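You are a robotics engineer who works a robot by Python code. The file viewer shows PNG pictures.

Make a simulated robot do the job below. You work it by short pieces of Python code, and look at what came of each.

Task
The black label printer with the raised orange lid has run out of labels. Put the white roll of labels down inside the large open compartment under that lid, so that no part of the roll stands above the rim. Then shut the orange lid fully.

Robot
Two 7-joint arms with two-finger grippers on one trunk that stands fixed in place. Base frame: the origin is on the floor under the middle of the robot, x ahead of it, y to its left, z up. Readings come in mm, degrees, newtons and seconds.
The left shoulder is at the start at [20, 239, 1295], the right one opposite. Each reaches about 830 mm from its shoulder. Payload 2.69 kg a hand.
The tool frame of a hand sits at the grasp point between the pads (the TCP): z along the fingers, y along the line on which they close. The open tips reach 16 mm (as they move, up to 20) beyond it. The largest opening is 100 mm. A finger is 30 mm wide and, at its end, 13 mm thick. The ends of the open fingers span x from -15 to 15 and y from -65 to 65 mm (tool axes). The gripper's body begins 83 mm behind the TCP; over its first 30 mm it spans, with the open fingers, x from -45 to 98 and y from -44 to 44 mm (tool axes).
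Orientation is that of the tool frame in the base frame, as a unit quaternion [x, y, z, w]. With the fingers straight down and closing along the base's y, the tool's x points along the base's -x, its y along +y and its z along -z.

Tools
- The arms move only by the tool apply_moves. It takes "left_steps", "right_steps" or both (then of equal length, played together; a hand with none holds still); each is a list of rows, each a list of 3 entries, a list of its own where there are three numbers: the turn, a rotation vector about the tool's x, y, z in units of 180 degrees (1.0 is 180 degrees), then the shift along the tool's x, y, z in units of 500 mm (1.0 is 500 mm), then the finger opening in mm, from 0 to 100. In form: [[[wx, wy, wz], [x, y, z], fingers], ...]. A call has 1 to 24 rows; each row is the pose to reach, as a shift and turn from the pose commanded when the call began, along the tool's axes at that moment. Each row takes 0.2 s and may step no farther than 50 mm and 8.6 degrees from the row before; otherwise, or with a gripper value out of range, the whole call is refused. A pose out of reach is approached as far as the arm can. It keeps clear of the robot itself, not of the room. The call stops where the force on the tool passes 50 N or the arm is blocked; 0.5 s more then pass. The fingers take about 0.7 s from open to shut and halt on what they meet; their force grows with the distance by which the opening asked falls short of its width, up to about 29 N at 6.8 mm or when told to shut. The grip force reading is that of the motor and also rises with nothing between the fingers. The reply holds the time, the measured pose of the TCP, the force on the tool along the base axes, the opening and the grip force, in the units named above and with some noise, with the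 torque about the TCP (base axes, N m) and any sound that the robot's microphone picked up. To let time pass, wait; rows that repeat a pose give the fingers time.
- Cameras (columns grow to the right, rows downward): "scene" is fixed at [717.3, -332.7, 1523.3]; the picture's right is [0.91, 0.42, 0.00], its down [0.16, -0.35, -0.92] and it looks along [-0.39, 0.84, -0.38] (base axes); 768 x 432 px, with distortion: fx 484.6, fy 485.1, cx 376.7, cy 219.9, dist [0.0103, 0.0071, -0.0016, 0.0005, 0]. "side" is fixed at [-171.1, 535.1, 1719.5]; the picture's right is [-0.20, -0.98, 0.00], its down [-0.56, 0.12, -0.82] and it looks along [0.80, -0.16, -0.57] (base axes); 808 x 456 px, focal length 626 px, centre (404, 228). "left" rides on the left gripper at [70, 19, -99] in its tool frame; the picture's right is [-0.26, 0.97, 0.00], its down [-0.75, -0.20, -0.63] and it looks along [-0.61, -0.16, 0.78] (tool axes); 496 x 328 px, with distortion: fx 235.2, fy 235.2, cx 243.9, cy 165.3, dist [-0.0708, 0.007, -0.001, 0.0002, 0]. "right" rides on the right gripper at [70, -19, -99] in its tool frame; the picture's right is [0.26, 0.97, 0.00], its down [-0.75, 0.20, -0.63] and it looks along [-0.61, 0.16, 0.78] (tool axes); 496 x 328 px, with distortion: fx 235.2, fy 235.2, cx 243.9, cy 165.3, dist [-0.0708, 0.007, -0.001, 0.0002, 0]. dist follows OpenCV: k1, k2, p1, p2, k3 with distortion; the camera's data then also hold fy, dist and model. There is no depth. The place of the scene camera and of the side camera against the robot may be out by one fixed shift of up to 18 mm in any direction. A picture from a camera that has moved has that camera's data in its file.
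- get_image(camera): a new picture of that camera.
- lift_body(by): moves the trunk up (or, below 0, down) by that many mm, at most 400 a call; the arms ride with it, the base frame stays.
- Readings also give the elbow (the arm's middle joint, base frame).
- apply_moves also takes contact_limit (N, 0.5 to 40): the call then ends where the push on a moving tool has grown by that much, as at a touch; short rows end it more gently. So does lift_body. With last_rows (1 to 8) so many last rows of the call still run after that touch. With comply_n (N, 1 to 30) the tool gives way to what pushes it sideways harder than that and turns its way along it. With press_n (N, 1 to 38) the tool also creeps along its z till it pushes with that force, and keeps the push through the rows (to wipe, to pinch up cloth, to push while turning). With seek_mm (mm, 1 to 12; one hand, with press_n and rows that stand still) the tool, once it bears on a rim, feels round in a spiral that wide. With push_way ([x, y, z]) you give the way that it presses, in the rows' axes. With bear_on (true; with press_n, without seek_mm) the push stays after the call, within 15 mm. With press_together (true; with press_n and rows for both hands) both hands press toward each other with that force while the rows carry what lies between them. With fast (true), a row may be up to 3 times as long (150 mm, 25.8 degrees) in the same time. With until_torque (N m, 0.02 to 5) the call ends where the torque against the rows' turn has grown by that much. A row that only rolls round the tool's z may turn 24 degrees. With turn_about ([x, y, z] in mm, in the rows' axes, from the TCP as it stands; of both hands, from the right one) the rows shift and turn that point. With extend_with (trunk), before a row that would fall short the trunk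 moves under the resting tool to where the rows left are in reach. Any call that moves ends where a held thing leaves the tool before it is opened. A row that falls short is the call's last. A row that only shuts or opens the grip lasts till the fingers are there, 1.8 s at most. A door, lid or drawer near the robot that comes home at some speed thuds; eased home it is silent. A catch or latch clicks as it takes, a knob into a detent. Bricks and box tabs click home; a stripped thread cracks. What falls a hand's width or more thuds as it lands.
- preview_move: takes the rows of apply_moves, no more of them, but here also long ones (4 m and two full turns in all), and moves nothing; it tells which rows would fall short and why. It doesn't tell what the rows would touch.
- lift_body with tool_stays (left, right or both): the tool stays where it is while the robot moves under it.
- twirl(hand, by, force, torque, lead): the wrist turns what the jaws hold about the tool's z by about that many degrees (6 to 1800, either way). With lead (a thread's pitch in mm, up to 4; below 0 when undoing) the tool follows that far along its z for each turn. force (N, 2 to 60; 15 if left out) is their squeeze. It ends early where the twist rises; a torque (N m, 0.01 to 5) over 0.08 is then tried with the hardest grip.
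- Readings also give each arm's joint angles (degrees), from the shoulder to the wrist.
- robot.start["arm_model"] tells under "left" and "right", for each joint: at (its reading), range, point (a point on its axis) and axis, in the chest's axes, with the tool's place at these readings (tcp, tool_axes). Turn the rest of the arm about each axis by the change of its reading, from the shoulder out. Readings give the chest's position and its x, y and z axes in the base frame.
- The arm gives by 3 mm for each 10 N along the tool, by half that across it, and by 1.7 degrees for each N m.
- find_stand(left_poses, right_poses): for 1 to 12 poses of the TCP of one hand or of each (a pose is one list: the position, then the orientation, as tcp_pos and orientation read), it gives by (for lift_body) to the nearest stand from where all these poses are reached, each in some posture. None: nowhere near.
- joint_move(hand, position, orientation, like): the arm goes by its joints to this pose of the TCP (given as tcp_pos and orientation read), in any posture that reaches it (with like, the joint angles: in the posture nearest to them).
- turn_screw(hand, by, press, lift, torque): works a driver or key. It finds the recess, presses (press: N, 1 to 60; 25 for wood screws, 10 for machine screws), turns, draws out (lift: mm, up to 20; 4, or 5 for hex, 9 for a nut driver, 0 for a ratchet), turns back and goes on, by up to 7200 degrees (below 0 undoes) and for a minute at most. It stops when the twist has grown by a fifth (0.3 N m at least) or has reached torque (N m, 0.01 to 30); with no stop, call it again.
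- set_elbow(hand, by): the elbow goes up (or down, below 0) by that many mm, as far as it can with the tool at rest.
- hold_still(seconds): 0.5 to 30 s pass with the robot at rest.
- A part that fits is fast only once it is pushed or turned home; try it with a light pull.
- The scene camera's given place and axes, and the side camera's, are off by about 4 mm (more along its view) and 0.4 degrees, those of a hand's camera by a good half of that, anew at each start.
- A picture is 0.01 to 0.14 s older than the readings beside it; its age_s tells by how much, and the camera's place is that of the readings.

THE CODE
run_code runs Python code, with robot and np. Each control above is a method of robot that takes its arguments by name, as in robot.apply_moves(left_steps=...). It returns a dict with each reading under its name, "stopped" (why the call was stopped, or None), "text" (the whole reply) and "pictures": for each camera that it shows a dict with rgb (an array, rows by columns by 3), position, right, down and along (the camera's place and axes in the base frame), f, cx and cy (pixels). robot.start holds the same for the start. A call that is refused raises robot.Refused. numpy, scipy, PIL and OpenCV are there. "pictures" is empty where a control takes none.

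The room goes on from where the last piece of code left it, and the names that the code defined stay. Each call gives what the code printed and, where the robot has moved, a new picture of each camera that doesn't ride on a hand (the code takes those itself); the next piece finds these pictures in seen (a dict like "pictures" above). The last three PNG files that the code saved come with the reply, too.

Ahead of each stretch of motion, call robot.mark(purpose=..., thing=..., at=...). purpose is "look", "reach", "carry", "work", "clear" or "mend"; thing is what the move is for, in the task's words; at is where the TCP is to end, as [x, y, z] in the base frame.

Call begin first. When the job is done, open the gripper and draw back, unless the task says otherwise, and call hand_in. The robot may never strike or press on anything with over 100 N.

Request:
begin()

```text
The code runs in /workdir/runs/start0.
t: 0.0
left_tcp_pos: [332.4, 494.5, 1373.6]
left_orientation: [-0.001, 1.0, -0.001, 0.0]
left_contact_force: [-0.3, 0.0, -0.2]
left_torque: [0.01, 0.01, -0.01]
left_finger_gap: 99.8
left_grasp_force: 0.0
left_joint angles: [162.3, -2.6, -56.2, 90.3, 17.2, -81.6, -57.2]
left_elbow: [133.4, 247.0, 1599.2]
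right_tcp_pos: [360.6, 58.0, 1337.7]
right_orientation: [0.0, 1.0, -0.002, 0.0]
right_contact_force: [0.0, 0.5, -0.1]
right_torque: [-0.01, -0.03, 0.0]
right_finger_gap: 99.7
right_grasp_force: 0.0
right_joint angles: [166.1, -14.0, 40.8, 83.7, 0.4, -76.1, 42.6]
right_elbow: [115.0, -140.8, 1588.2]
trunk travel left (down, up): [-522.0, 168.0]
chest position: [23.1, 1.1, 1294.6]
chest axes: [[0.9999, 0.0002, -0.0172], [-0.0002, 1.0, -0.0001], [0.0172, 0.0001, 0.9999]]
at 0 s; pictures: scene, side
```

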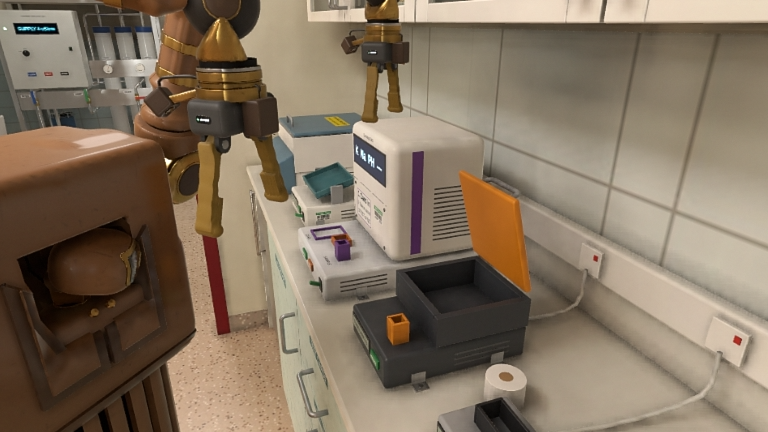

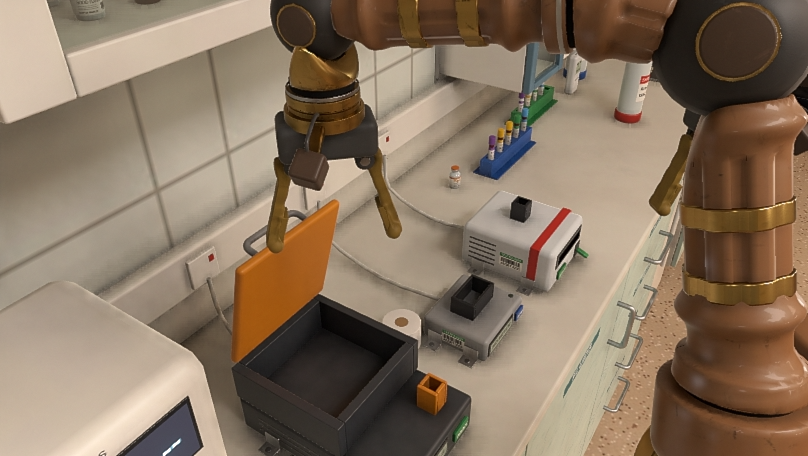

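```python
from PIL import Image
import cv2
print(robot.start.keys())
print(robot.start['arm_model'])
P={}
for c in ['scene','side','left','right']:
    r=robot.get_image(camera=c)
    P[c]=r['pictures'][c]
    print(c,{k:v for k,v in P[c].items() if k!='rgb'})
def up(p,name,box=None,s=3):
    im=Image.fromarray(np.asarray(p['rgb']).astype(np.uint8))
    if box: im=im.crop(box)
    im=im.resize((int(im.width*s),int(im.height*s)),Image.BICUBIC); im.save(name)
up(P['left'],'l.png',s=2);up(P['right'],'r.png',s=2)
up(P['scene'],'s.png',(330,150,600,432),4)
```

```text
dict_keys(['stopped', 'text', 't', 'left_tcp_pos', 'left_orientation', 'left_contact_force', 'left_torque', 'left_finger_gap', 'left_grasp_force', 'left_joint angles', 'left_elbow', 'right_tcp_pos', 'right_orientation', 'right_contact_force', 'right_torque', 'right_finger_gap', 'right_grasp_force', 'right_joint angles', 'right_elbow', 'trunk travel left (down, up)', 'chest position', 'chest axes', 'pictures', 'arm_model'])
{'left': {'at': [162.26, -2.56, -56.24, 90.26, 17.18, -81.61, -57.17], 'range': [[-66.0, 170.0], [-23.0, 147.0], [-147.0, 147.0], [2.0, 144.0], [-164.0, 164.0], [-115.0, 115.0], [-172.0, 172.0]], 'point': [[-2.3, 169.7, 0.4], [-2.3, 238.7, 0.4], [25.6, 234.4, 93.0], [106.7, 248.9, 305.1], [166.8, 326.8, 321.1], [276.4, 494.9, 295.0], [278.4, 494.7, 240.1]], 'axis': [[0.0, -1.0, -0.0001], [-0.9575, 0.0, 0.2883], [-0.288, 0.0447, -0.9566], [-0.7889, 0.5552, 0.2635], [-0.5416, -0.8307, 0.129], [0.8395, -0.5425, 0.0306], [-0.0349, 0.0024, 0.9994]], 'slides': [False, False, False, False, False, False, False], 'tcp': [283.6, 494.4, 90.2], 'tool_axes': [[-0.9994, 0.0004, -0.0349], [0.0005, 1.0, -0.0023], [0.0349, -0.0024, -0.9994]]}, 'right': {'at': [166.14, -13.99, 40.79, 83.71, 0.39, -76.14, 42.61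], 'range': [[-66.0, 170.0], [-23.0, 147.0], [-147.0, 147.0], [2.0, 144.0], [-164.0, 164.0], [-115.0, 115.0], [-172.0, 172.0]], 'point': [[-2.3, -169.9, 0.4], [-2.3, -238.9, 0.4], [18.7, -215.5, 91.9], [88.3, -142.2, 295.8], [161.1, -74.6, 304.0], [307.3, 58.2, 260.1], [309.2, 58.0, 205.1]], 'axis': [[0.0, -1.0, -0.0001], [0.9749, 0.0, -0.2229], [0.2162, 0.2417, 0.946], [-0.6777, 0.7346, -0.0328], [0.7223, 0.6566, -0.217], [0.6767, -0.7358, 0.0261], [0.0347, -0.0036, -0.9994]], 'slides': [False, False, False, False, False, False, False], 'tcp': [314.4, 57.5, 55.2], 'tool_axes': [[-0.9994, -0.0003, -0.0347], [-0.0002, 1.0, -0.0036], [0.0347, -0.0036, -0.9994]]}}
scene {'position': array([ 717.3, -332.7, 1523.3]), 'right': array([0.9061, 0.423 , 0.    ]), 'down': array([ 0.1615, -0.346 , -0.9242]), 'along': array([-0.3909,  0.8375, -0.3818]), 'f': 484.6, 'cx': 376.7, 'cy': 219.9, 'fy': 485.1, 'dist': array([ 0.0103,  0.0071, -0.0016,  0.0005,  0.    ]), 'model': 'radial', 'age_s': 0.095}
side {'position': array([-171.1,  535.1, 1719.5]), 'right': array([-0.201 , -0.9796,  0.    ]), 'down': array([-0.5618,  0.1153, -0.8192]), 'along': array([ 0.8025, -0.1647, -0.5735]), 'f': 626.4, 'cx': 404.0, 'cy': 228.0, 'age_s': 0.114}
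left {'position': array([ 261.2,  514.7, 1472.5]), 'right': array([ 0.259 ,  0.9659, -0.0021]), 'down': array([ 0.7492, -0.1996,  0.6314]), 'along': array([ 0.6095, -0.1652, -0.7754]), 'f': 235.2, 'cx': 243.9, 'cy': 165.3, 'fy': 235.2, 'dist': array([-0.0708,  0.007 , -0.001 ,  0.0002,  0.    ]), 'model': 'radial', 'age_s': 0.017}
right {'position': array([ 289.8,   40.3, 1436.2]), 'right': array([-0.2574,  0.9663, -0.0044]), 'down': array([0.7506, 0.2027, 0.6289]), 'along': array([ 0.6086,  0.1586, -0.7775]), 'f': 235.2, 'cx': 243.9, 'cy': 165.3, 'fy': 235.2, 'dist': array([-0.0708,  0.007 , -0.001 ,  0.0002,  0.    ]), 'model': 'radial', 'age_s': 0.041}
at 0 s; pictures: l.png, r.png, s.png
```

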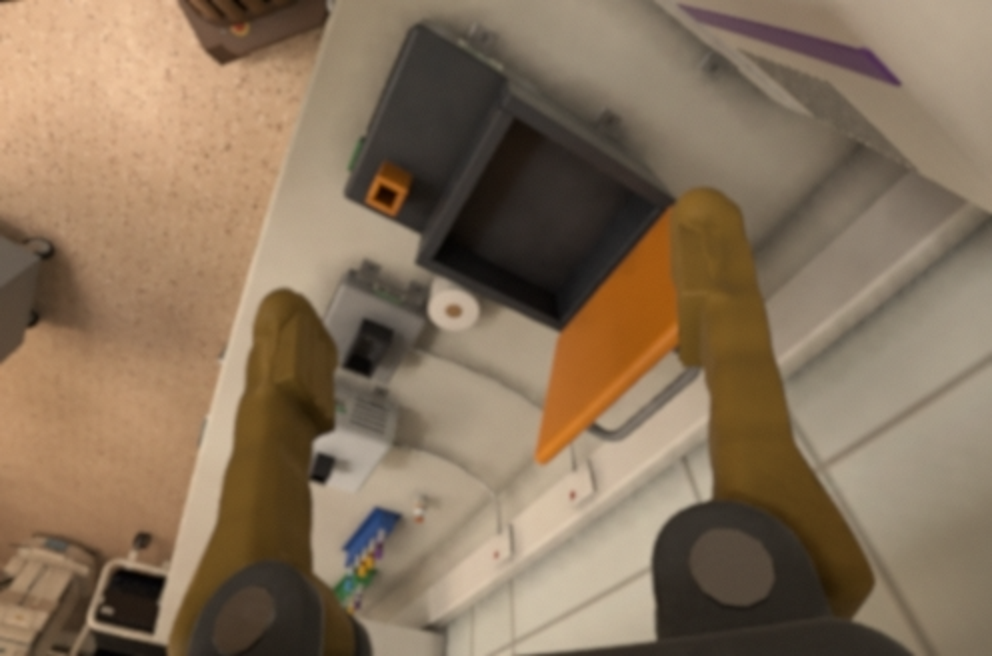

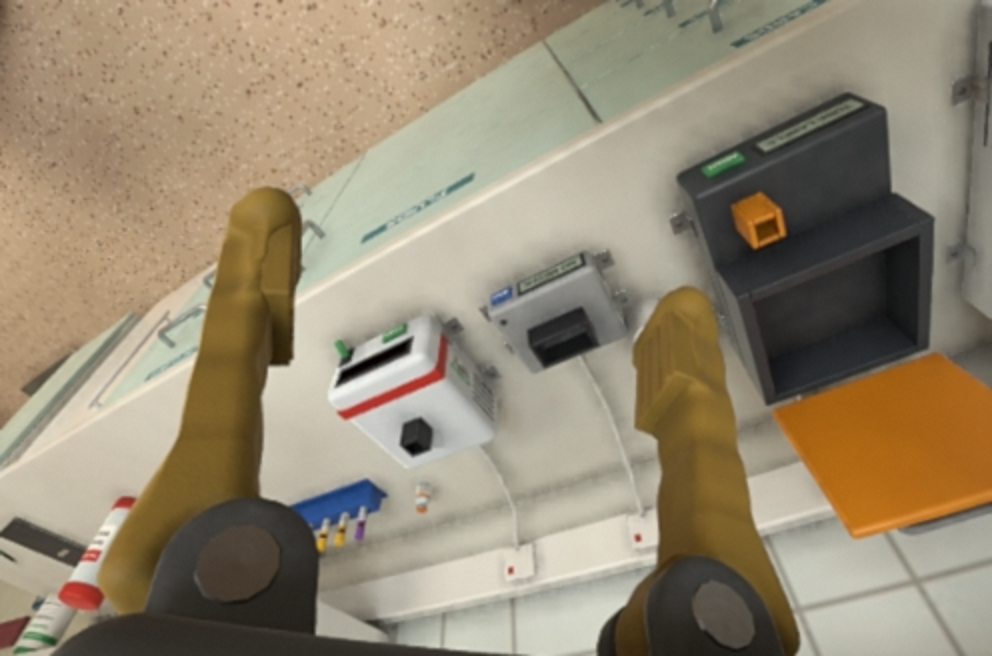

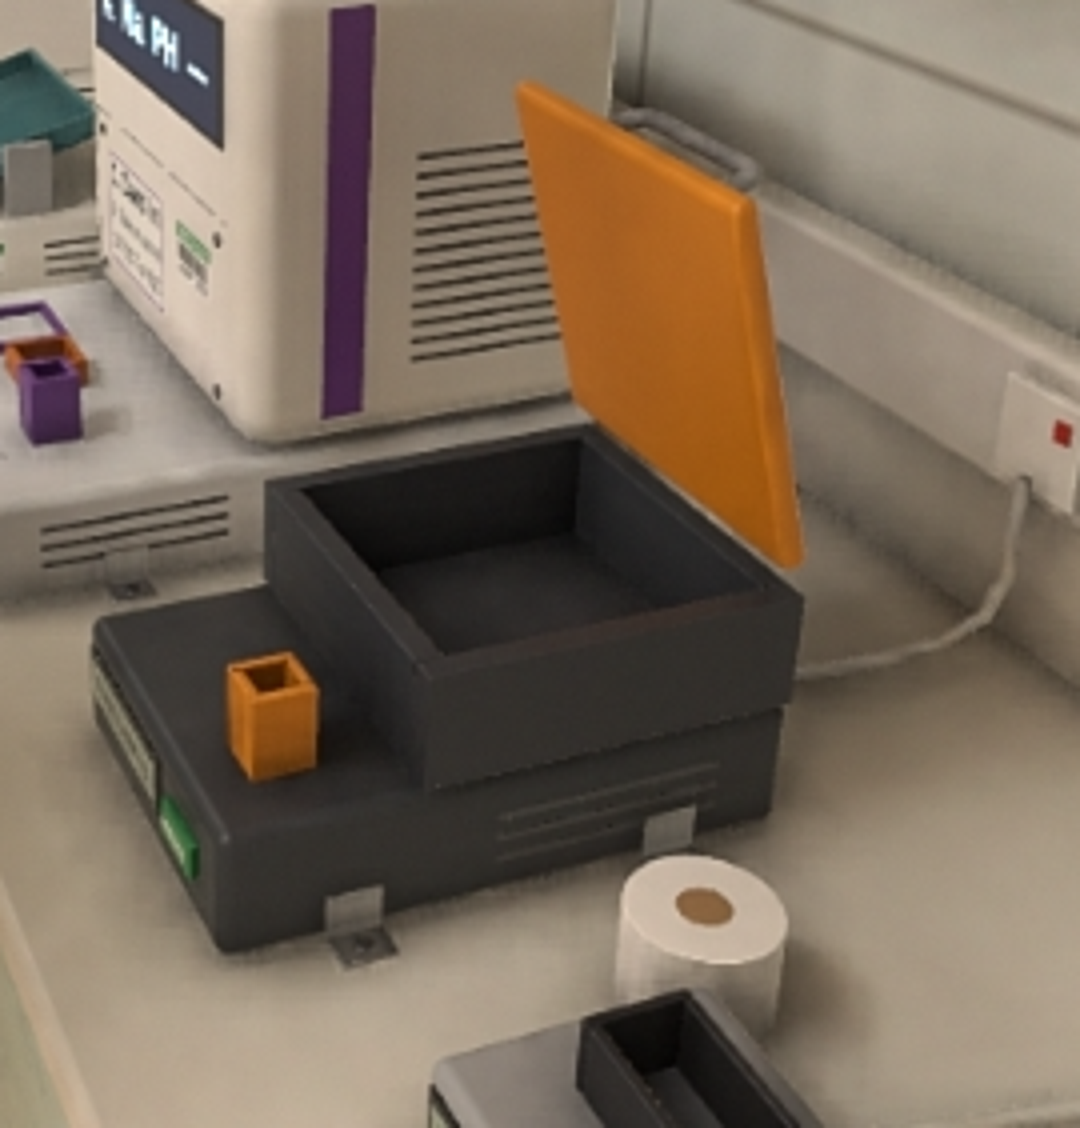

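```python
def upg(p,name,box,s=4,gam=0.7):
    a=np.asarray(p['rgb']).astype(float)/255
    im=Image.fromarray((a**gam*255).astype(np.uint8)).crop(box)
    im=im.resize((int(im.width*s),int(im.height*s)),Image.BICUBIC); im.save(name)
upg(P['side'],'a.png',(220,186,500,456),4)
upg(P['left'],'b.png',(160,0,380,250),5)
upg(P['right'],'c.png',(296,30,496,280),5)
```

```text
at 0 s; pictures: a.png, b.png, c.png
```

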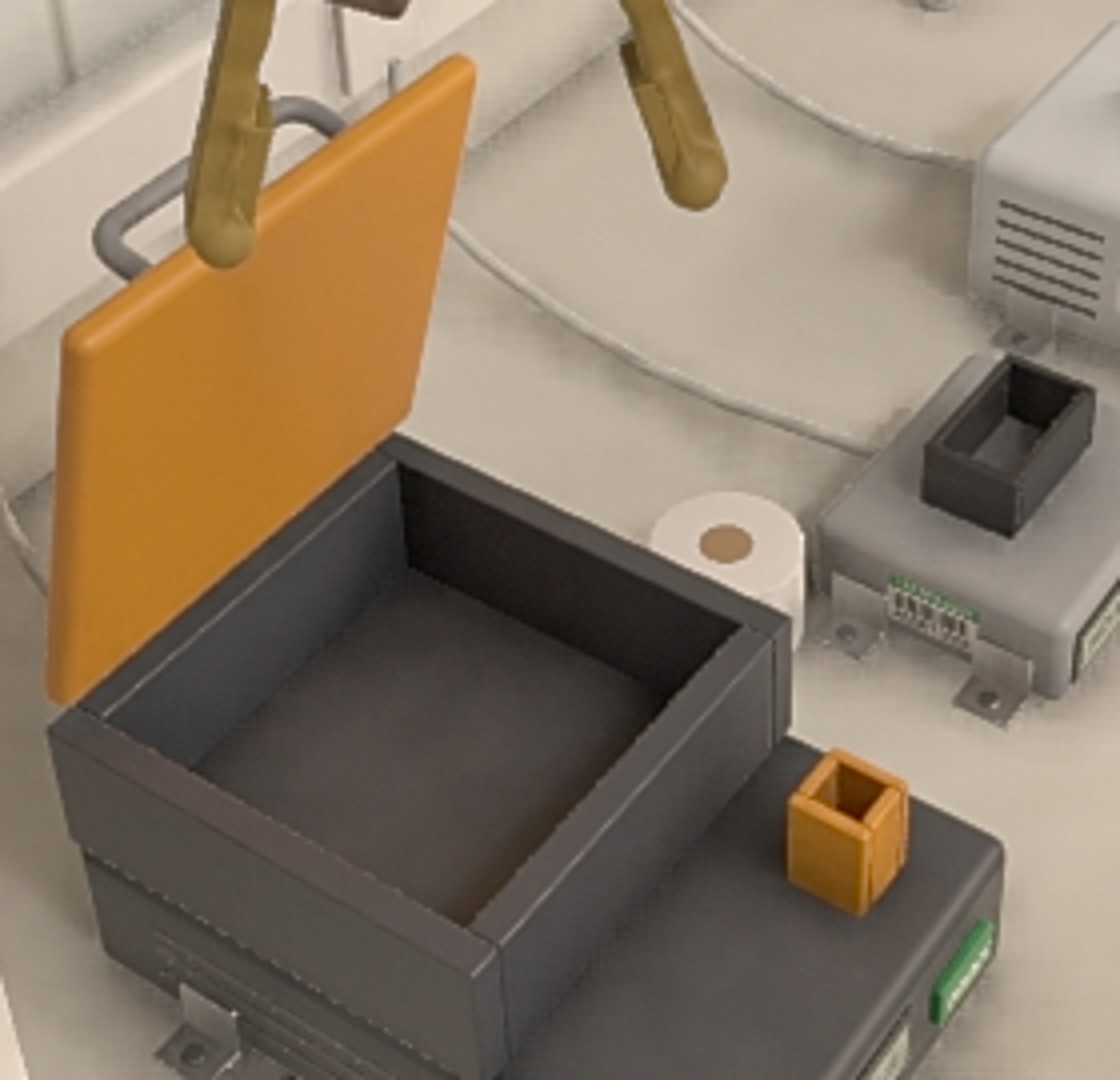

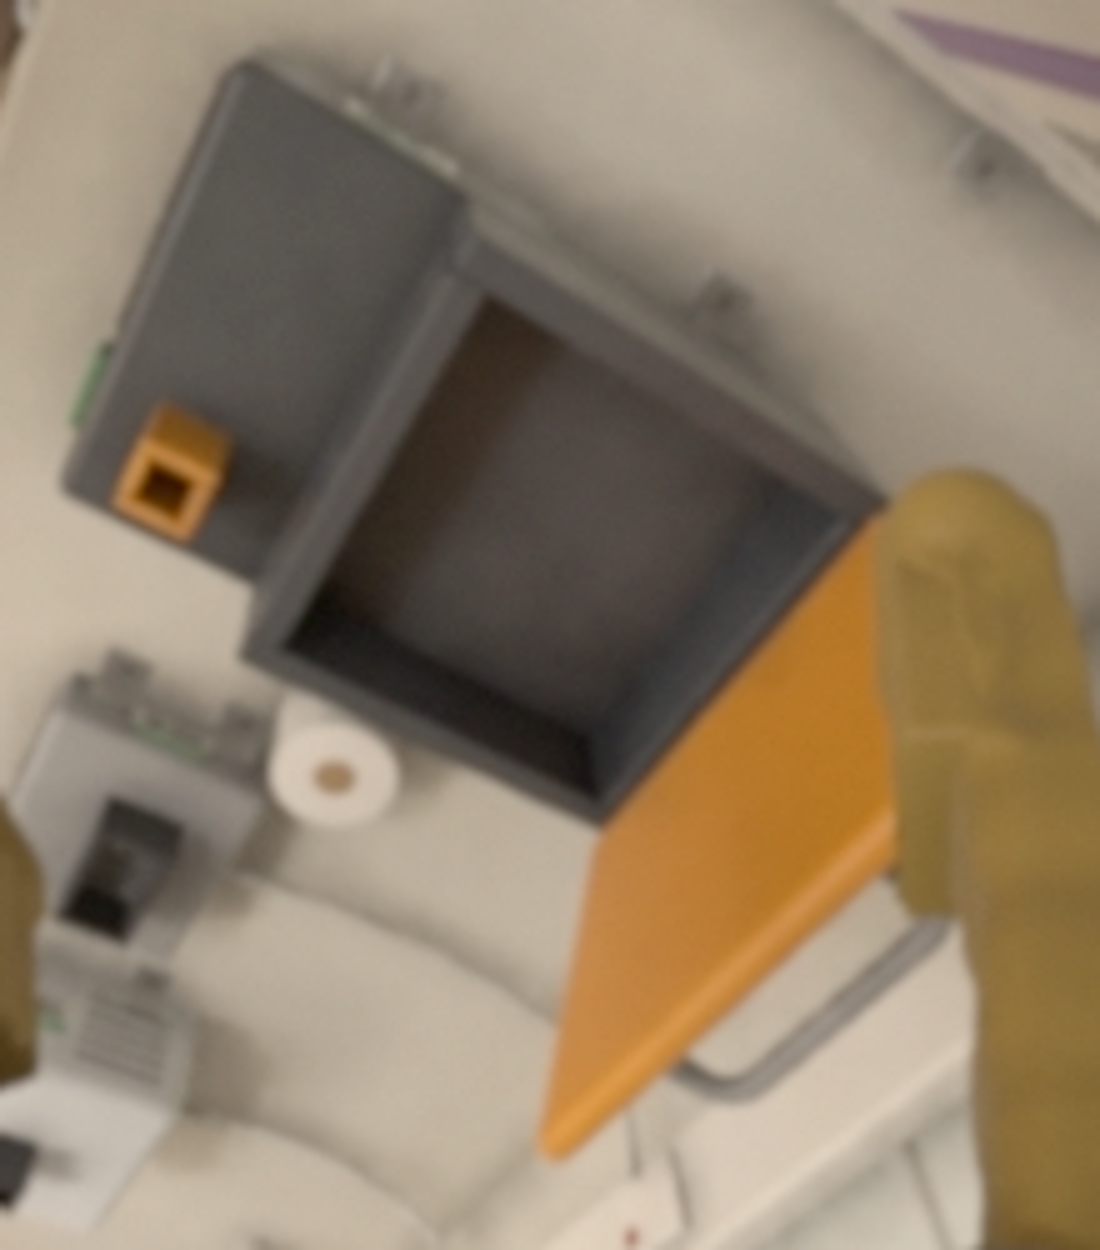

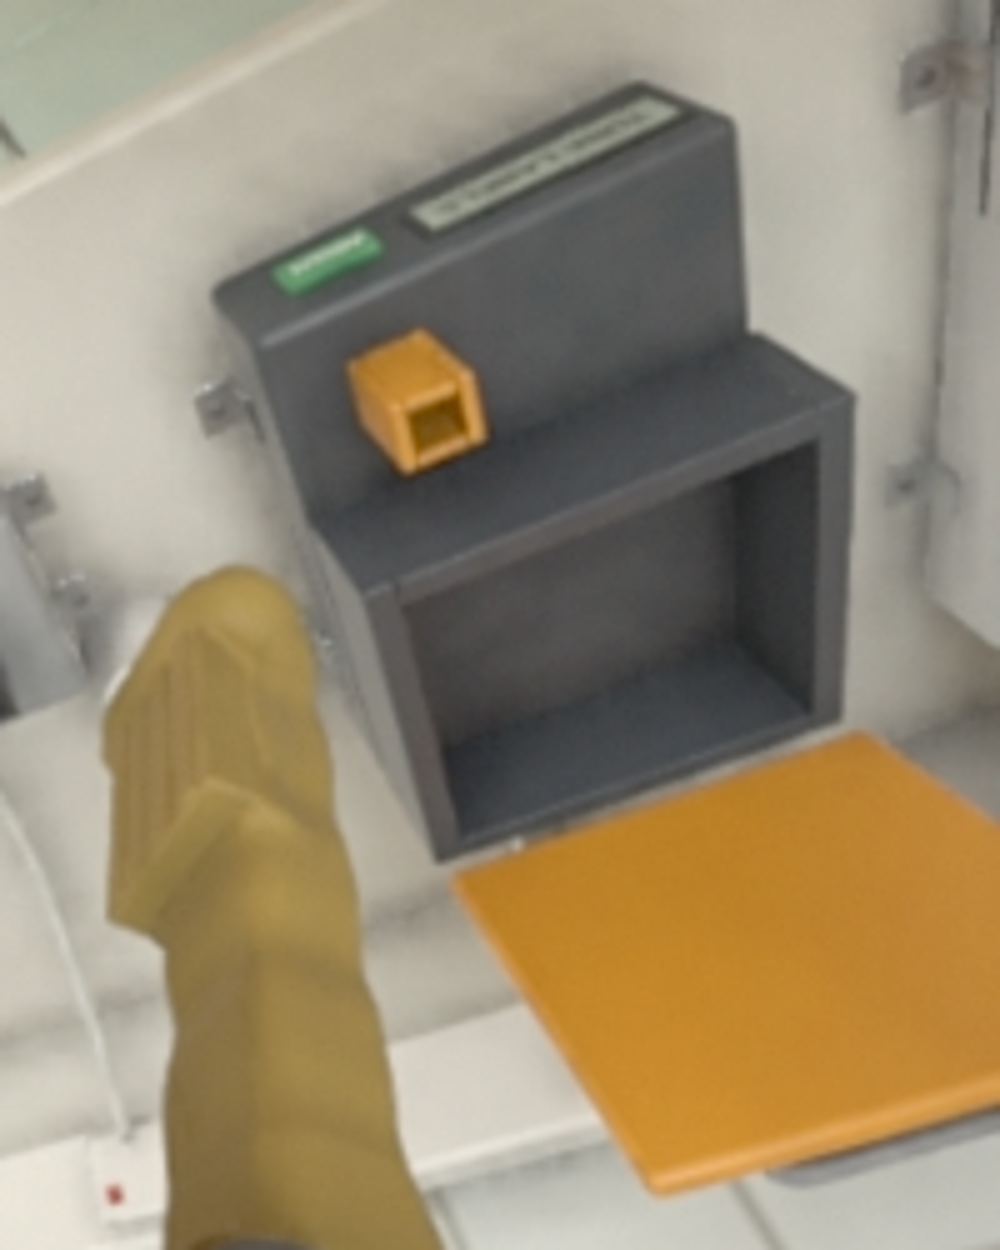

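```python
from scipy.spatial.transform import Rotation as Rot
from scipy.optimize import least_squares
def Kd(p):
    return np.array([[p['f'],0,p['cx']],[0,p.get('fy',p['f']),p['cy']],[0,0,1.]]), np.array(p.get('dist',np.zeros(5)),float)
def Rc(p):
    R=np.array([p['right'],p['down'],p['along']],float).T
    u,s,vt=np.linalg.svd(R); return u@vt
def proj(p,X,d=np.zeros(6)):
    K,D=Kd(p); R=Rot.from_rotvec(np.radians(d[3:])).as_matrix()@Rc(p)
    Xc=(np.atleast_2d(X)-(np.array(p['position'])+d[:3]))@R
    return cv2.projectPoints(Xc.astype(float),np.zeros(3),np.zeros(3),K,D)[0].reshape(-1,2)
def ray(p,uv,d=np.zeros(6)):
    K,D=Kd(p); R=Rot.from_rotvec(np.radians(d[3:])).as_matrix()@Rc(p)
    n=cv2.undistortPoints(np.array([[uv]],float),K,D).ravel()
    v=R@np.array([n[0],n[1],1]); return np.array(p['position'])+d[:3], v/np.linalg.norm(v)
def tri(rays):
    A=np.zeros((3,3));b=np.zeros(3)
    for o,v in rays:
        M=np.eye(3)-np.outer(v,v);A+=M;b+=M@o
    X=np.linalg.solve(A,b)
    return X,[round(float(np.linalg.norm(np.cross(X-o,v))),1) for o,v in rays]
def onz(r,z):
    o,v=r; return o+v*(z-o[2])/v[2]
cr={'scene':((330,150),4),'side':((220,186),4),'left':((160,0),5),'right':((296,30),5)}
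def px(c,uv): o,s=cr[c]; return np.array(uv)/s+np.array(o)-0.5
obs={
'FN':dict(scene=(432,675),side=(790,622),left=(243,655),right=(364,592)),
'FF':dict(scene=(266,484),side=(474,975),left=(468,237),right=(855,397)),
'BN':dict(scene=(803,597),side=(393,432),left=(603,828),right=(437,862)),
'BF':dict(scene=(592,423),side=(48,730),left=(887,497),right=(842,722)),
'roll':dict(scene=(705,907),side=(726,543),left=(334,776)),
'LN':dict(scene=(745,203),side=(462,60),left=(553,1155),right=(655,1188)),
'LF':dict(scene=(524,88),side=(75,338)),
'ob':dict(scene=(273,672),side=(848,786),left=(166,487),right=(440,421)),
'screw1':dict(scene=(365,945),right=(218,410)),
'baseFN':dict(scene=(222,842),side=(1000,845),left=(66,485),right=(262,345)),
'floorBF':dict(scene=(575,530),right=(735,640)),
'gs1':dict(side=(848,632),left=(243,722),right=(70,592)),
'gs2':dict(side=(988,700),left=(125,668),right=(30,495)),
's3':dict(side=(192,1052),left=(722,297)),
'iFN':dict(scene=(445,655),side=(745,625),left=(283,648),right=(402,603)),
'iFF':dict(scene=(300,488),side=(467,925),left=(487,295),right=(820,437)),
'iBN':dict(scene=(765,588),side=(398,462),right=(460,835)),
'iBF':dict(scene=(580,437),side=(102,718),right=(810,712)),
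}
X0={}
for k,o in obs.items():
    X,e=tri([ray(P[c],px(c,uv)) for c,uv in o.items()]);X0[k]=X;print(k,X.round(1),e)
cams=['scene','side','left','right'];keys=list(obs)
sig={'scene':[10]*3+[.4]*3,'side':[10]*3+[.4]*3,'left':[2.2]*3+[.25]*3,'right':[2.2]*3+[.25]*3}
def res(x):
    r=[]
    for i,c in enumerate(cams): r+=list(x[6*i:6*i+6]/np.array(sig[c]))
    for j,k in enumerate(keys):
        X=x[24+3*j:27+3*j]
        for c,uv in obs[k].items():
            i=cams.index(c); r+=list((proj(P[c],X,x[6*i:6*i+6])[0]-px(c,uv))/0.7)
    return np.array(r)
s=least_squares(res,np.concatenate([np.zeros(24)]+[X0[k] for k in keys]),loss='soft_l1')
D={c:s.x[6*i:6*i+6] for i,c in enumerate(cams)}
XX={k:s.x[24+3*j:27+3*j] for j,k in enumerate(keys)}
print(s.cost)
for c in cams: print(c,D[c].round(2))
for k in keys: print(k,XX[k].round(1))
```

```text
FN [ 499.4  374.4 1026.2] [8.0, 2.8, 5.7, 4.9]
FF [ 360.5  511.6 1027.4] [7.5, 3.3, 7.7, 3.6]
BN [ 639.8  512.4 1026. ] [7.4, 4.1, 8.1, 3.2]
BF [ 500.2  653.1 1025.8] [9.1, 1.9, 8.7, 3.4]
roll [629.8 372.  947.6] [6.1, 4.5, 8.2]
LN [ 599.7  475.4 1233.6] [4.4, 4.0, 5.6, 2.2]
LF [ 465.4  615.  1231.8] [1.1, 1.1]
ob [ 424.7  367.8 1012.5] [8.0, 4.2, 7.1, 5.6]
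screw1 [486.7 344.3 893.1] [5.6, 5.6]
baseFN [428.4 306.7 962.6] [6.2, 3.6, 6.3, 3.3]
floorBF [503.1 648.3 959.1] [4.5, 4.5]
gs1 [609.4 315.9 894.8] [8.3, 5.2, 4.5]
gs2 [553.8 266.4 900.3] [8.2, 5.6, 3.8]
s3 [437.7 614.  908.4] [5.3, 5.3]
iFN [ 499.9  392.4 1027.1] [7.4, 2.2, 5.2, 4.8]
iFF [ 380.1  512.3 1028.1] [7.3, 2.6, 6.1, 4.6]
iBN [ 623.3  517.6 1023.8] [5.9, 1.5, 5.6]
iBF [ 501.8  637.2 1025.4] [5.0, 1.5, 5.1]
16.025611377946753
scene [-1.74 -6.03 -2.88 -0.03  0.67  0.23]
side [-2.13 -2.73  1.98 -0.23  0.09 -0.29]
left [-0.19 -0.15  0.16  0.11 -0.04 -0.04]
right [ 0.38  0.54 -0.12 -0.07 -0.17  0.04]
FN [ 495.1  369.3 1028.5]
FF [ 356.7  506.5 1030. ]
BN [ 634.1  506.7 1029. ]
BF [ 494.5  645.8 1029.7]
roll [623.6 366.6 948.9]
LN [ 594.5  470.5 1234.8]
LF [ 458.4  606.1 1234. ]
ob [ 421.1  363.1 1015. ]
screw1 [480.7 332.9 903.2]
baseFN [424.4 301.7 964.9]
floorBF [496.1 626.  971.5]
gs1 [608.  312.7 897.3]
gs2 [552.8 263.3 901.2]
s3 [437.6 610.2 907. ]
iFN [ 495.3  387.2 1029.8]
iFF [ 376.2  506.9 1031. ]
iBN [ 615.7  507.1 1028.7]
iBF [ 495.5  626.1 1030.2]
at 0 s; pictures: none, as the robot has not moved
```

```python
U=np.array([1,1,0])/2**.5;V=np.array([-1,1,0])/2**.5;Z=np.array([0,0,1.])
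def loc(X): return np.array([X@U,X@V,X[2]]).round(1)
def W(u,v,z): return u*U+v*V+z*Z
for k in keys: print(k,loc(XX[k]))
def R_(c,uv): return ray(P[c],px(c,uv),D[c])
for uv in [(621,900),(788,915),(700,856),(710,962)]:
    X=onz(R_('scene',uv),949);print('roll edge',X.round(1),np.linalg.norm(X-XX['roll']).round(1))
for uv in [(650,540),(803,545),(728,491)]:
    X=onz(R_('side',uv),949);print('roll edge',X.round(1),np.linalg.norm(X-XX['roll']).round(1))
for uv in [(268,770),(400,780),(334,829)]:
    X=onz(R_('left',uv),949);print('roll edge',X.round(1),np.linalg.norm(X-XX['roll']).round(1))
more={'hN':dict(scene=(748,170),side=(300,106),left=(735,1092),right=(790,1178)),
'hF':dict(scene=(640,115),side=(103,235)),
'lidBN':dict(scene=(783,566),side=(410,415),right=(452,880)),
'lidBF':dict(scene=(573,398),side=(66,703),right=(865,731)),
'floorBN':dict(side=(408,566),left=(585,735)),
'gBox_backL':dict(scene=(690,990),side=(922,447),left=(183,826)),
'gBox_frontL':dict(scene=(580,1022),side=(1017,483),left=(115,800)),
'gBody_backL':dict(scene=(712,990),side=(820,520),left=(262,800)),
'gBody_frontL':dict(scene=(437,1065),side=(1062,625),left=(65,705)),
}
for k,o in more.items():
    X,e=tri([R_(c,uv) for c,uv in o.items()]);XX[k]=X;print(k,X.round(1),loc(X),e)
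upg(P['scene'],'a.png',(280,0,768,432),2.5)
upg(P['side'],'b.png',(0,0,560,456),2.3)
```

```text
FN [ 611.2  -88.9 1028.5]
FF [ 610.3  105.9 1030. ]
BN [ 806.7  -90.1 1029. ]
BF [ 806.3  107.  1029.7]
roll [ 700.2 -181.7  948.9]
LN [ 753.1  -87.7 1234.8]
LF [ 752.7  104.5 1234. ]
ob [ 554.5  -41.  1015. ]
screw1 [ 575.3 -104.5  903.2]
baseFN [513.5 -86.8 964.9]
floorBF [793.5  91.8 971.5]
gs1 [ 651.1 -208.8  897.3]
gs2 [ 577.1 -204.7  901.2]
s3 [740.9 122.  907. ]
iFN [ 624.   -76.5 1029.8]
iFF [ 624.5   92.4 1031. ]
iBN [ 793.9  -76.9 1028.7]
iBF [ 793.1   92.4 1030.2]
roll edge [589.5 355.7 949. ] 35.8
roll edge [656.9 376.1 949. ] 34.6
roll edge [614.6 399.5 949. ] 34.1
roll edge [632.3 333.1 949. ] 34.6
roll edge [632.2 399.4 949. ] 33.9
roll edge [615.4 333.6 949. ] 34.0
roll edge [656.6 359.  949. ] 33.9
roll edge [610.3 332.5 949. ] 36.6
roll edge [635.9 401.1 949. ] 36.6
roll edge [659.9 354.9 949. ] 38.1
hN [ 584.7  531.8 1229.8] [ 789.5  -37.4 1229.8] [0.9, 2.4, 2.2, 1.0]
hF [ 519.8  598.4 1228.2] [ 790.7   55.6 1228.2] [0.2, 0.2]
lidBN [ 624.9  499.7 1047.8] [ 795.2  -88.6 1047.8] [0.7, 2.1, 2.7]
lidBF [ 487.6  636.3 1048.7] [ 794.7  105.1 1048.7] [0.3, 0.1, 0.2]
floorBN [622.8 506.3 963. ] [798.3 -82.4 963. ] [0.3, 0.3]
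gBox_backL [628.4 279.4 976.2] [ 641.9 -246.8  976.2] [4.5, 7.5, 10.5]
gBox_frontL [597.1 247.4 976.5] [ 597.2 -247.3  976.5] [0.7, 8.7, 8.9]
gBody_backL [634.4 321.  944.3] [ 675.6 -221.6  944.3] [1.6, 0.2, 1.8]
gBody_frontL [546.2 236.8 944.2] [ 553.7 -218.7  944.2] [0.9, 3.1, 2.9]
at 0 s; pictures: a.png, b.png
```

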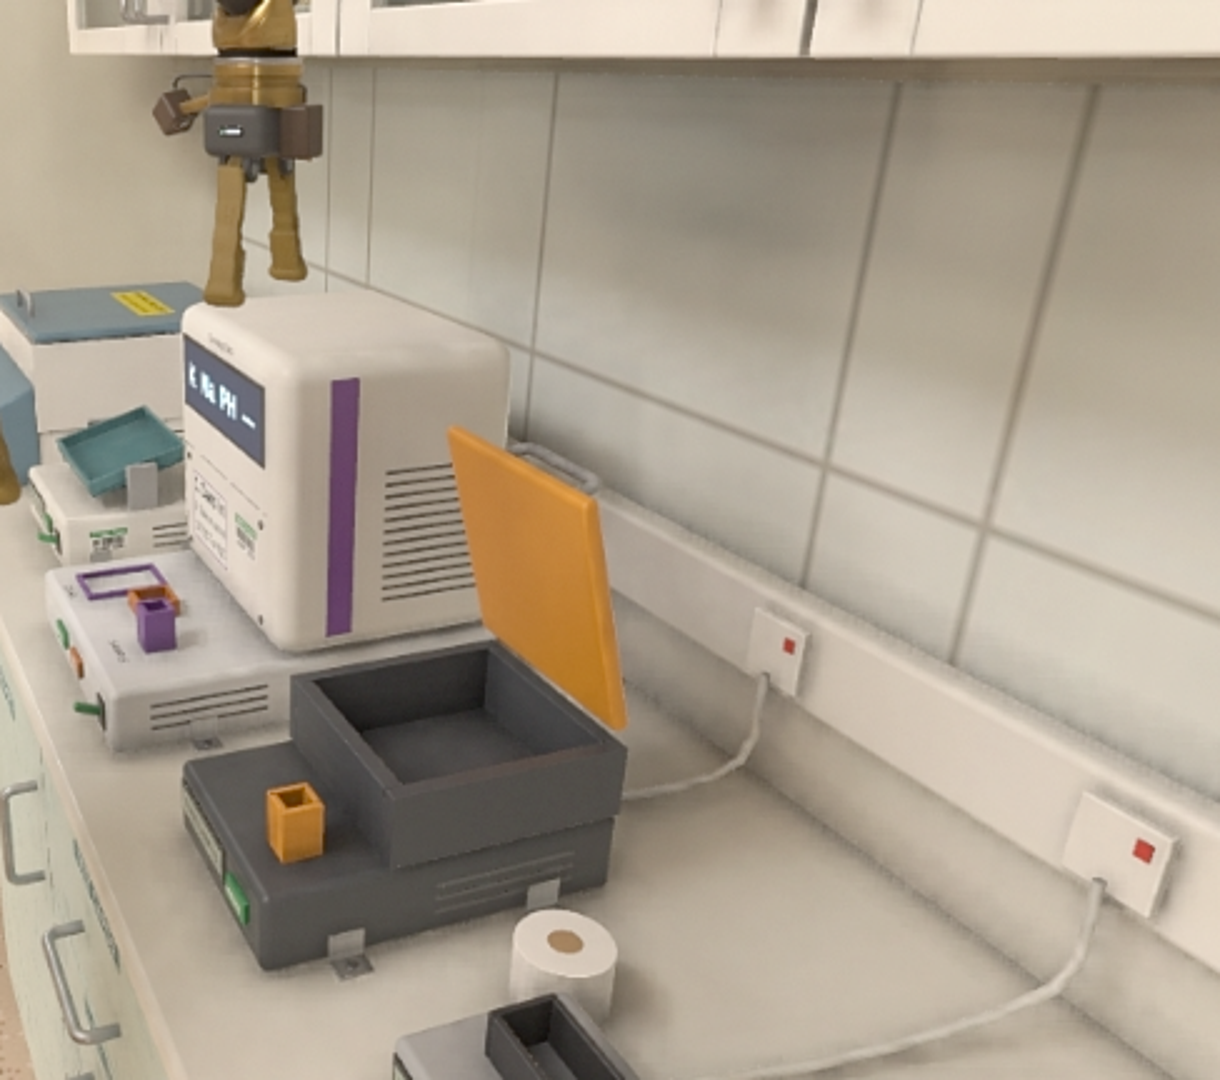

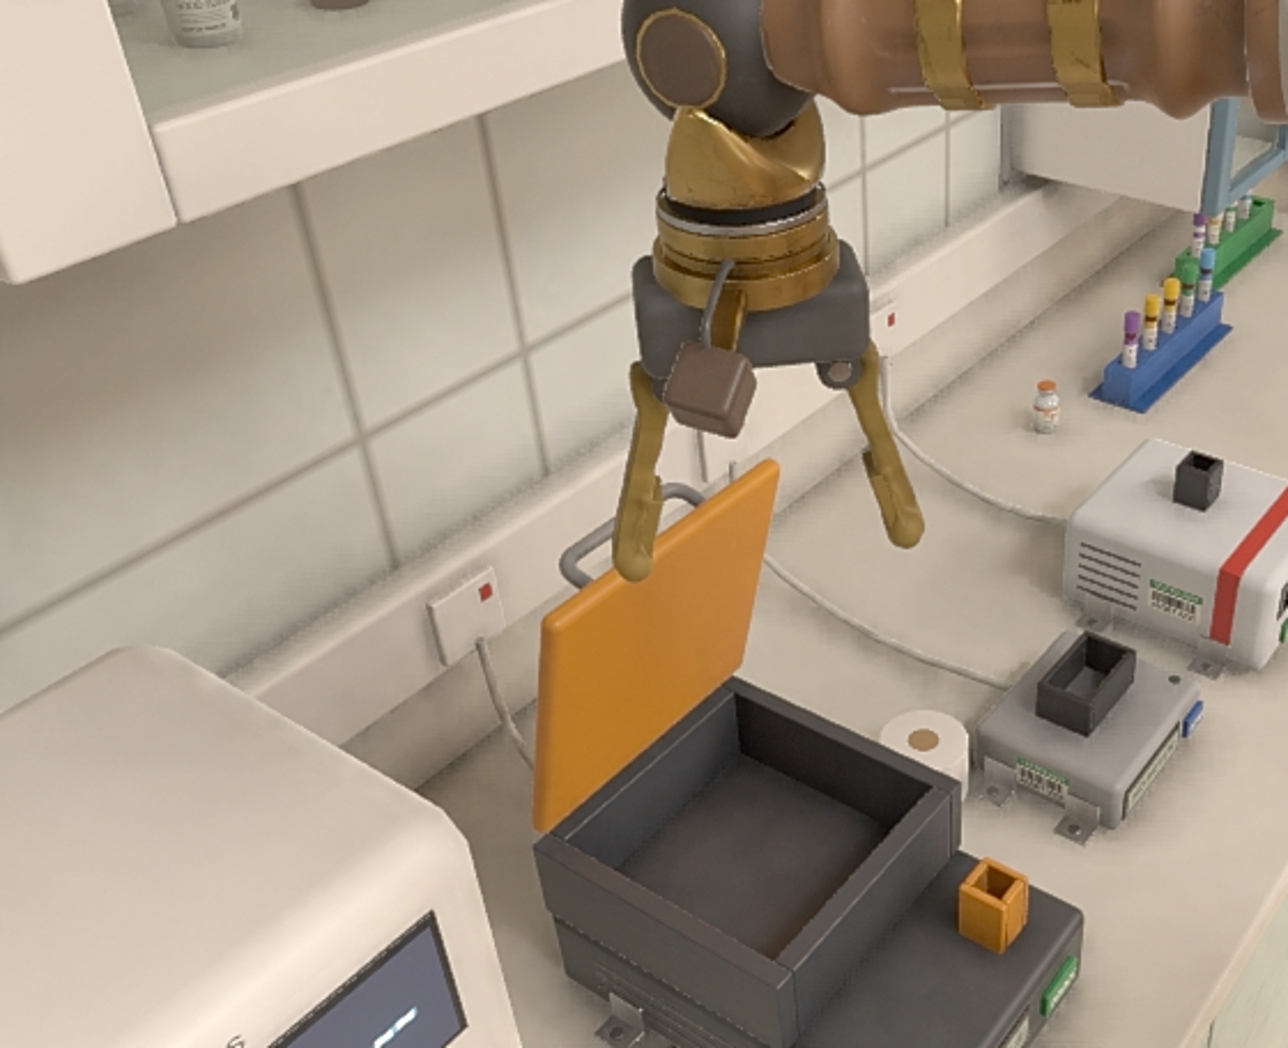

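```python
def line2d(r1,r2):
    A=np.array([[r1[1]@U,-r2[1]@U],[r1[1][2],-r2[1][2]]]);b=np.array([(r2[0]-r1[0])@U,r2[0][2]-r1[0][2]])
    t=np.linalg.solve(A,b);return loc(r1[0]+t[0]*r1[1]),loc(r2[0]+t[1]*r2[1])
print('cab',line2d(ray(P['scene'],(600,22.5),D['scene']),ray(P['side'],(78,96.2),D['side'])))
print('cab',line2d(ray(P['scene'],(450,22),D['scene']),ray(P['side'],(260,31),D['side'])))
X,e=tri([ray(P['scene'],(280+295/2.5,372/2.5),D['scene']),ray(P['side'],(455/2.3,830/2.3),D['side'])]);print('analyser top corner',loc(X),e)
def orient(head,tilt):
    # fingers down, leaning by tilt toward heading head (deg); tool x opposite the heading
    R0=np.array([[-1,0,0],[0,1,0],[0,0,-1.]])
    return Rot.from_euler('z',head,degrees=True)*Rot.from_euler('y',-tilt,degrees=True)*Rot.from_matrix(R0)
cmd={'p':np.array(robot.start['left_tcp_pos'],float),'R':Rot.from_quat(robot.start['left_orientation'])}
def rows(path,base=None):
    b=base or cmd; out=[]
    for p,R,g in path:
        out.append([list(map(float,(b['R'].inv()*R).as_rotvec()/np.pi)),list(map(float,b['R'].inv().apply(p-b['p'])/500)),float(g)])
    return out
def slerp(R0,R1,t): return R0*Rot.from_rotvec((R0.inv()*R1).as_rotvec()*t)
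def ease(t): return 0.5*t+0.5*(3*t*t-2*t**3)
def bez(pts,t):
    pts=[np.array(p,float) for p in pts]
    while len(pts)>1: pts=[a+(b-a)*t for a,b in zip(pts[:-1],pts[1:])]
    return pts[0]
def chk(path):
    pp,RR=cmd['p'],cmd['R'];m=[0,0]
    for p,R,g in path:
        m=[max(m[0],np.linalg.norm(p-pp)),max(m[1],np.degrees((RR.inv()*R).magnitude()))];pp,RR=p,R
    return np.round(m,1)
Rg=orient(60,22)
pg=np.array([623.6,366.6,930.])
ppre=pg-Rg.apply([0,0,1])*85
print(loc(ppre))
n=14
path1=[(bez([cmd['p'],W(620,-150,1250),ppre-Rg.apply([0,0,1])*70,ppre],ease(i/n)),slerp(cmd['R'],Rg,ease(i/n)),100) for i in range(1,n+1)]
print(chk(path1)); print([list(loc(p)) for p,_,_ in path1])
Rp=orient(45,22)
print(robot.preview_move(left_steps=rows(path1+[(pg,Rg,100),(pg+[0,0,160],Rg,100),(W(700,8,1090),Rp,100),(W(700,8,995),Rp,100),(W(660,8,1280),orient(0,10),100),(W(790,8,1280),orient(-45,0),30),(W(790,8,1229),orient(-45,0),30),(W(630,8,1072),orient(-45,0),30)]))['text'])
```

```text
cab (array([ 737.9, -235.2, 1515.2]), array([ 737.9,  241.8, 1515.2]))
cab (array([ 727.5,  133.3, 1517.5]), array([ 727.5,   41.6, 1517.5]))
analyser top corner [ 666.6  244.1 1254.1] [3.6, 3.6]
[ 669.4 -190.  1008.8]
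[52.6  5.6]
[[np.float64(589.2), np.float64(81.7), np.float64(1357.4)], [np.float64(594.9), np.float64(42.2), np.float64(1335.5)], [np.float64(601.4), np.float64(-0.0), np.float64(1308.4)], [np.float64(608.5), np.float64(-41.5), np.float64(1276.9)], [np.float64(615.9), np.float64(-79.7), np.float64(1242.3)], [np.float64(623.4), np.float64(-112.7), np.float64(1205.9)], [np.float64(630.8), np.float64(-139.5), np.float64(1169.2)], [np.float64(637.9), np.float64(-159.8), np.float64(1133.9)], [np.float64(644.7), np.float64(-174.1), np.float64(1101.5)], [np.float64(651.1), np.float64(-183.2), np.float64(1073.2)], [np.float64(656.8), np.float64(-188.2), np.float64(1049.6)], [np.float64(661.9), np.float64(-190.2), np.float64(1031.2)], [np.float64(666.2), np.float64(-190.5), np.float64(1017.8)], [np.float64(669.4), np.float64(-190.0), np.float64(1008.8)]]
left hand would fall short: row 20, 21 (row 20: the arm is stretched; short by 26.0 mm and 9.0 degrees; another posture of the arm reaches the last pose; with extend_with the robot looks for a place from which the rows are in reach)
at 0 s; pictures: scene, side
```

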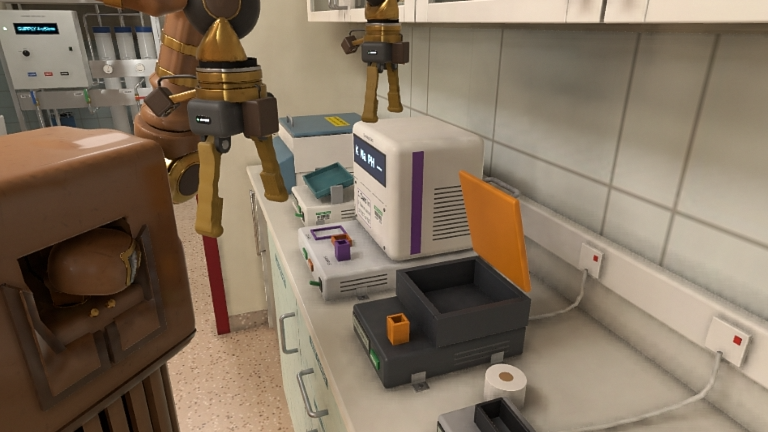

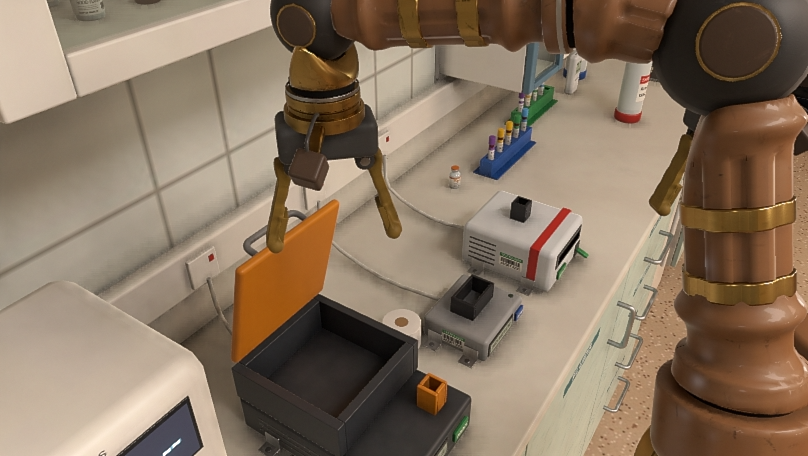

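```python
def go(path,**kw):
    r=robot.apply_moves(left_steps=rows(path),**kw)
    if r['stopped'] is None and not any(k in kw for k in('comply_n','press_n')):
        cmd['p'],cmd['R']=np.array(path[-1][0],float),path[-1][1]
    else:
        cmd['p'],cmd['R']=np.array(r['left_tcp_pos'],float),Rot.from_quat(r['left_orientation'])
    print('\n'.join(l for l in r['text'].split('\n') if not l.startswith('right')))
    print('cmd',cmd['p'].round(1),'loc',loc(np.array(r['left_tcp_pos'])))
    return r
n=16
path1=[(bez([cmd['p'],W(620,-150,1250),ppre-Rg.apply([0,0,1])*70,ppre],ease(i/n)),slerp(cmd['R'],Rg,ease(i/n)),100) for i in range(1,n+1)]
print(chk(path1))
robot.mark(purpose='reach',thing='white roll of labels',at=list(map(float,pg)))
r=go(path1)
L1=robot.get_image(camera='left')['pictures']['left']
upg(L1,'a.png',(0,0,496,328),2.5,0.9)
```

```text
[46.1  4.9]
t: 4.1
left_tcp_pos: [602.4, 331.1, 1022.8]
left_orientation: [-0.461, 0.869, 0.092, 0.154]
left_contact_force: [0.0, 0.5, -0.1]
left_torque: [0.01, -0.04, -0.01]
left_finger_gap: 99.8
left_grasp_force: 0.1
left_joint angles: [113.1, -14.9, -28.6, 74.1, 24.9, -33.6, 40.6]
left_elbow: [321.2, 169.2, 1396.2]
left joints allow a turn about the tool's z of: [260.0, 0.0]
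trunk travel left (down, up): [-522.0, 168.0]
chest position: [22.6, 0.8, 1294.7]
chest axes: [[0.9999, 0.0001, -0.0168], [-0.0001, 1.0, 0.0001], [0.0168, -0.0001, 0.9999]]
stops so far: 1
stopped in row 16 (left hand): the arm was blocked (arm near the other arm); the commanded pose is now the measured one
cmd [ 602.4  331.1 1022.8] loc [ 660.1 -191.8 1022.8]
at 4 s; pictures: scene, side, a.png
```

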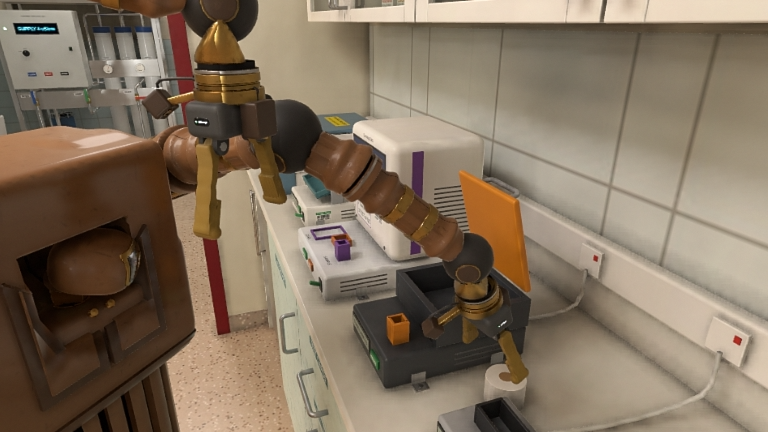

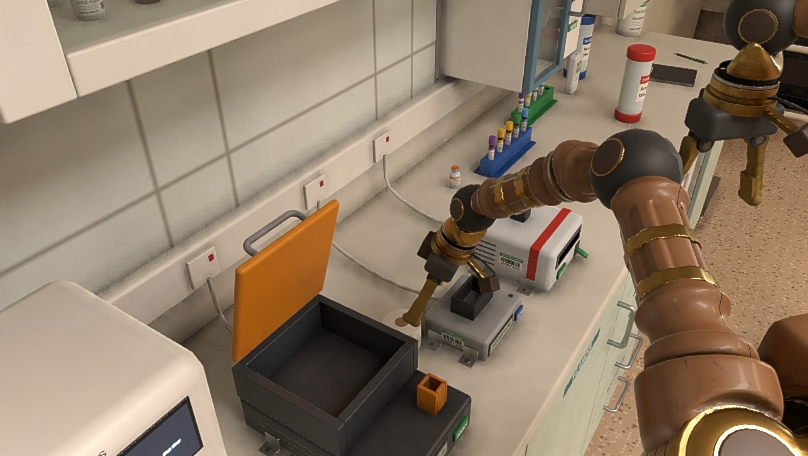

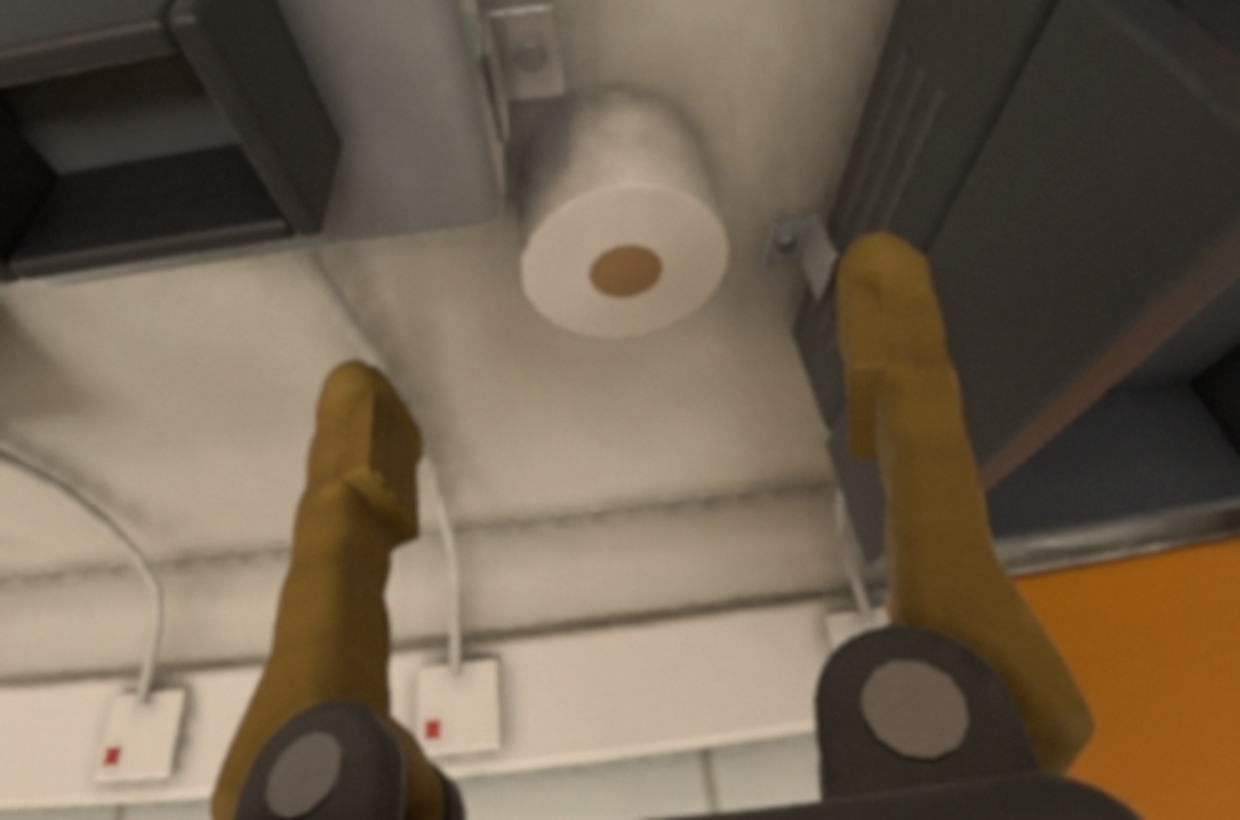

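```python
print(r['text'])
q=lambda uv: np.array(uv)/2.5-0.5
rr=ray(L1,q((626,271)))
X,e=tri([rr,rr,R_('scene',obs['roll']['scene']),R_('side',obs['roll']['side']),R_('left',obs['roll']['left'])]);print(X,loc(X),e)
for uv in [(521,268),(728,250),(625,184),(620,337)]:
    Y=onz(ray(L1,q(uv)),X[2]);print(Y.round(1),np.linalg.norm(Y-X).round(1))
print('bottom front',[loc(onz(ray(L1,q((615,90))),z)) for z in (895,900,905)])
print('grey corner',loc(onz(ray(L1,q((500,218))),944)),loc(onz(ray(L1,q((322,232))),976)))
rc=X.copy()
cmdR={'p':np.array(r['right_tcp_pos'],float),'R':Rot.from_quat(r['right_orientation'])}
pg=np.array([rc[0],rc[1],930.])
n=12
pR=cmdR['p']+np.array([-20,-150,0])
pathR=[(cmdR['p']+(pR-cmdR['p'])*ease(min(1,i/6)),cmdR['R'],100) for i in range(1,n+1)]
pathL=[(bez([cmd['p'],pg-Rg.apply([0,0,1])*55,pg],ease(max(0,(i-2)/(n-2)))),slerp(cmd['R'],Rg,min(1,max(0,(i-2)/4))),100) for i in range(1,n+1)]
print(robot.preview_move(left_steps=rows(pathL),right_steps=rows(pathR,cmdR))['text'])
```

```text
t: 4.1
left_tcp_pos: [602.4, 331.1, 1022.8]
left_orientation: [-0.461, 0.869, 0.092, 0.154]
left_contact_force: [0.0, 0.5, -0.1]
left_torque: [0.01, -0.04, -0.01]
left_finger_gap: 99.8
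left_grasp_force: 0.1
left_joint angles: [113.1, -14.9, -28.6, 74.1, 24.9, -33.6, 40.6]
left_elbow: [321.2, 169.2, 1396.2]
right_tcp_pos: [359.4, 55.6, 1335.2]
right_orientation: [0.0, 1.0, -0.003, 0.0]
right_contact_force: [0.4, -0.2, -1.1]
right_torque: [0.02, -0.02, 0.0]
right_finger_gap: 99.7
right_grasp_force: 0.1
right_joint angles: [166.3, -13.9, 40.7, 84.4, 0.4, -75.7, 42.5]
right_elbow: [115.7, -143.3, 1590.2]
left joints allow a turn about the tool's z of: [260.0, 0.0]
trunk travel left (down, up): [-522.0, 168.0]
chest position: [22.6, 0.8, 1294.7]
chest axes: [[0.9999, 0.0001, -0.0168], [-0.0001, 1.0, 0.0001], [0.0168, -0.0001, 0.9999]]
stops so far: 1
stopped in row 16 (left hand): the arm was blocked (arm near the other arm); the commanded pose is now the measured one
[623.86556672 366.94459785 950.08276296] [ 700.6 -181.7  950.1] [1.4, 1.4, 1.2, 1.0, 0.8]
[644.3 339.6 950.1] 34.2
[598.5 389.1 950.1] 33.7
[600.5 344.7 950.1] 32.2
[652.  390.2 950.1] 36.5
bottom front [array([ 672.1, -177.7,  895. ]), array([ 669.2, -178.2,  900. ]), array([ 666.4, -178.6,  905. ])]
grey corner [ 680.  -218.9  944. ] [ 651.  -255.5  976. ]
every row is in reach
at 4 s; pictures: scene, side
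```

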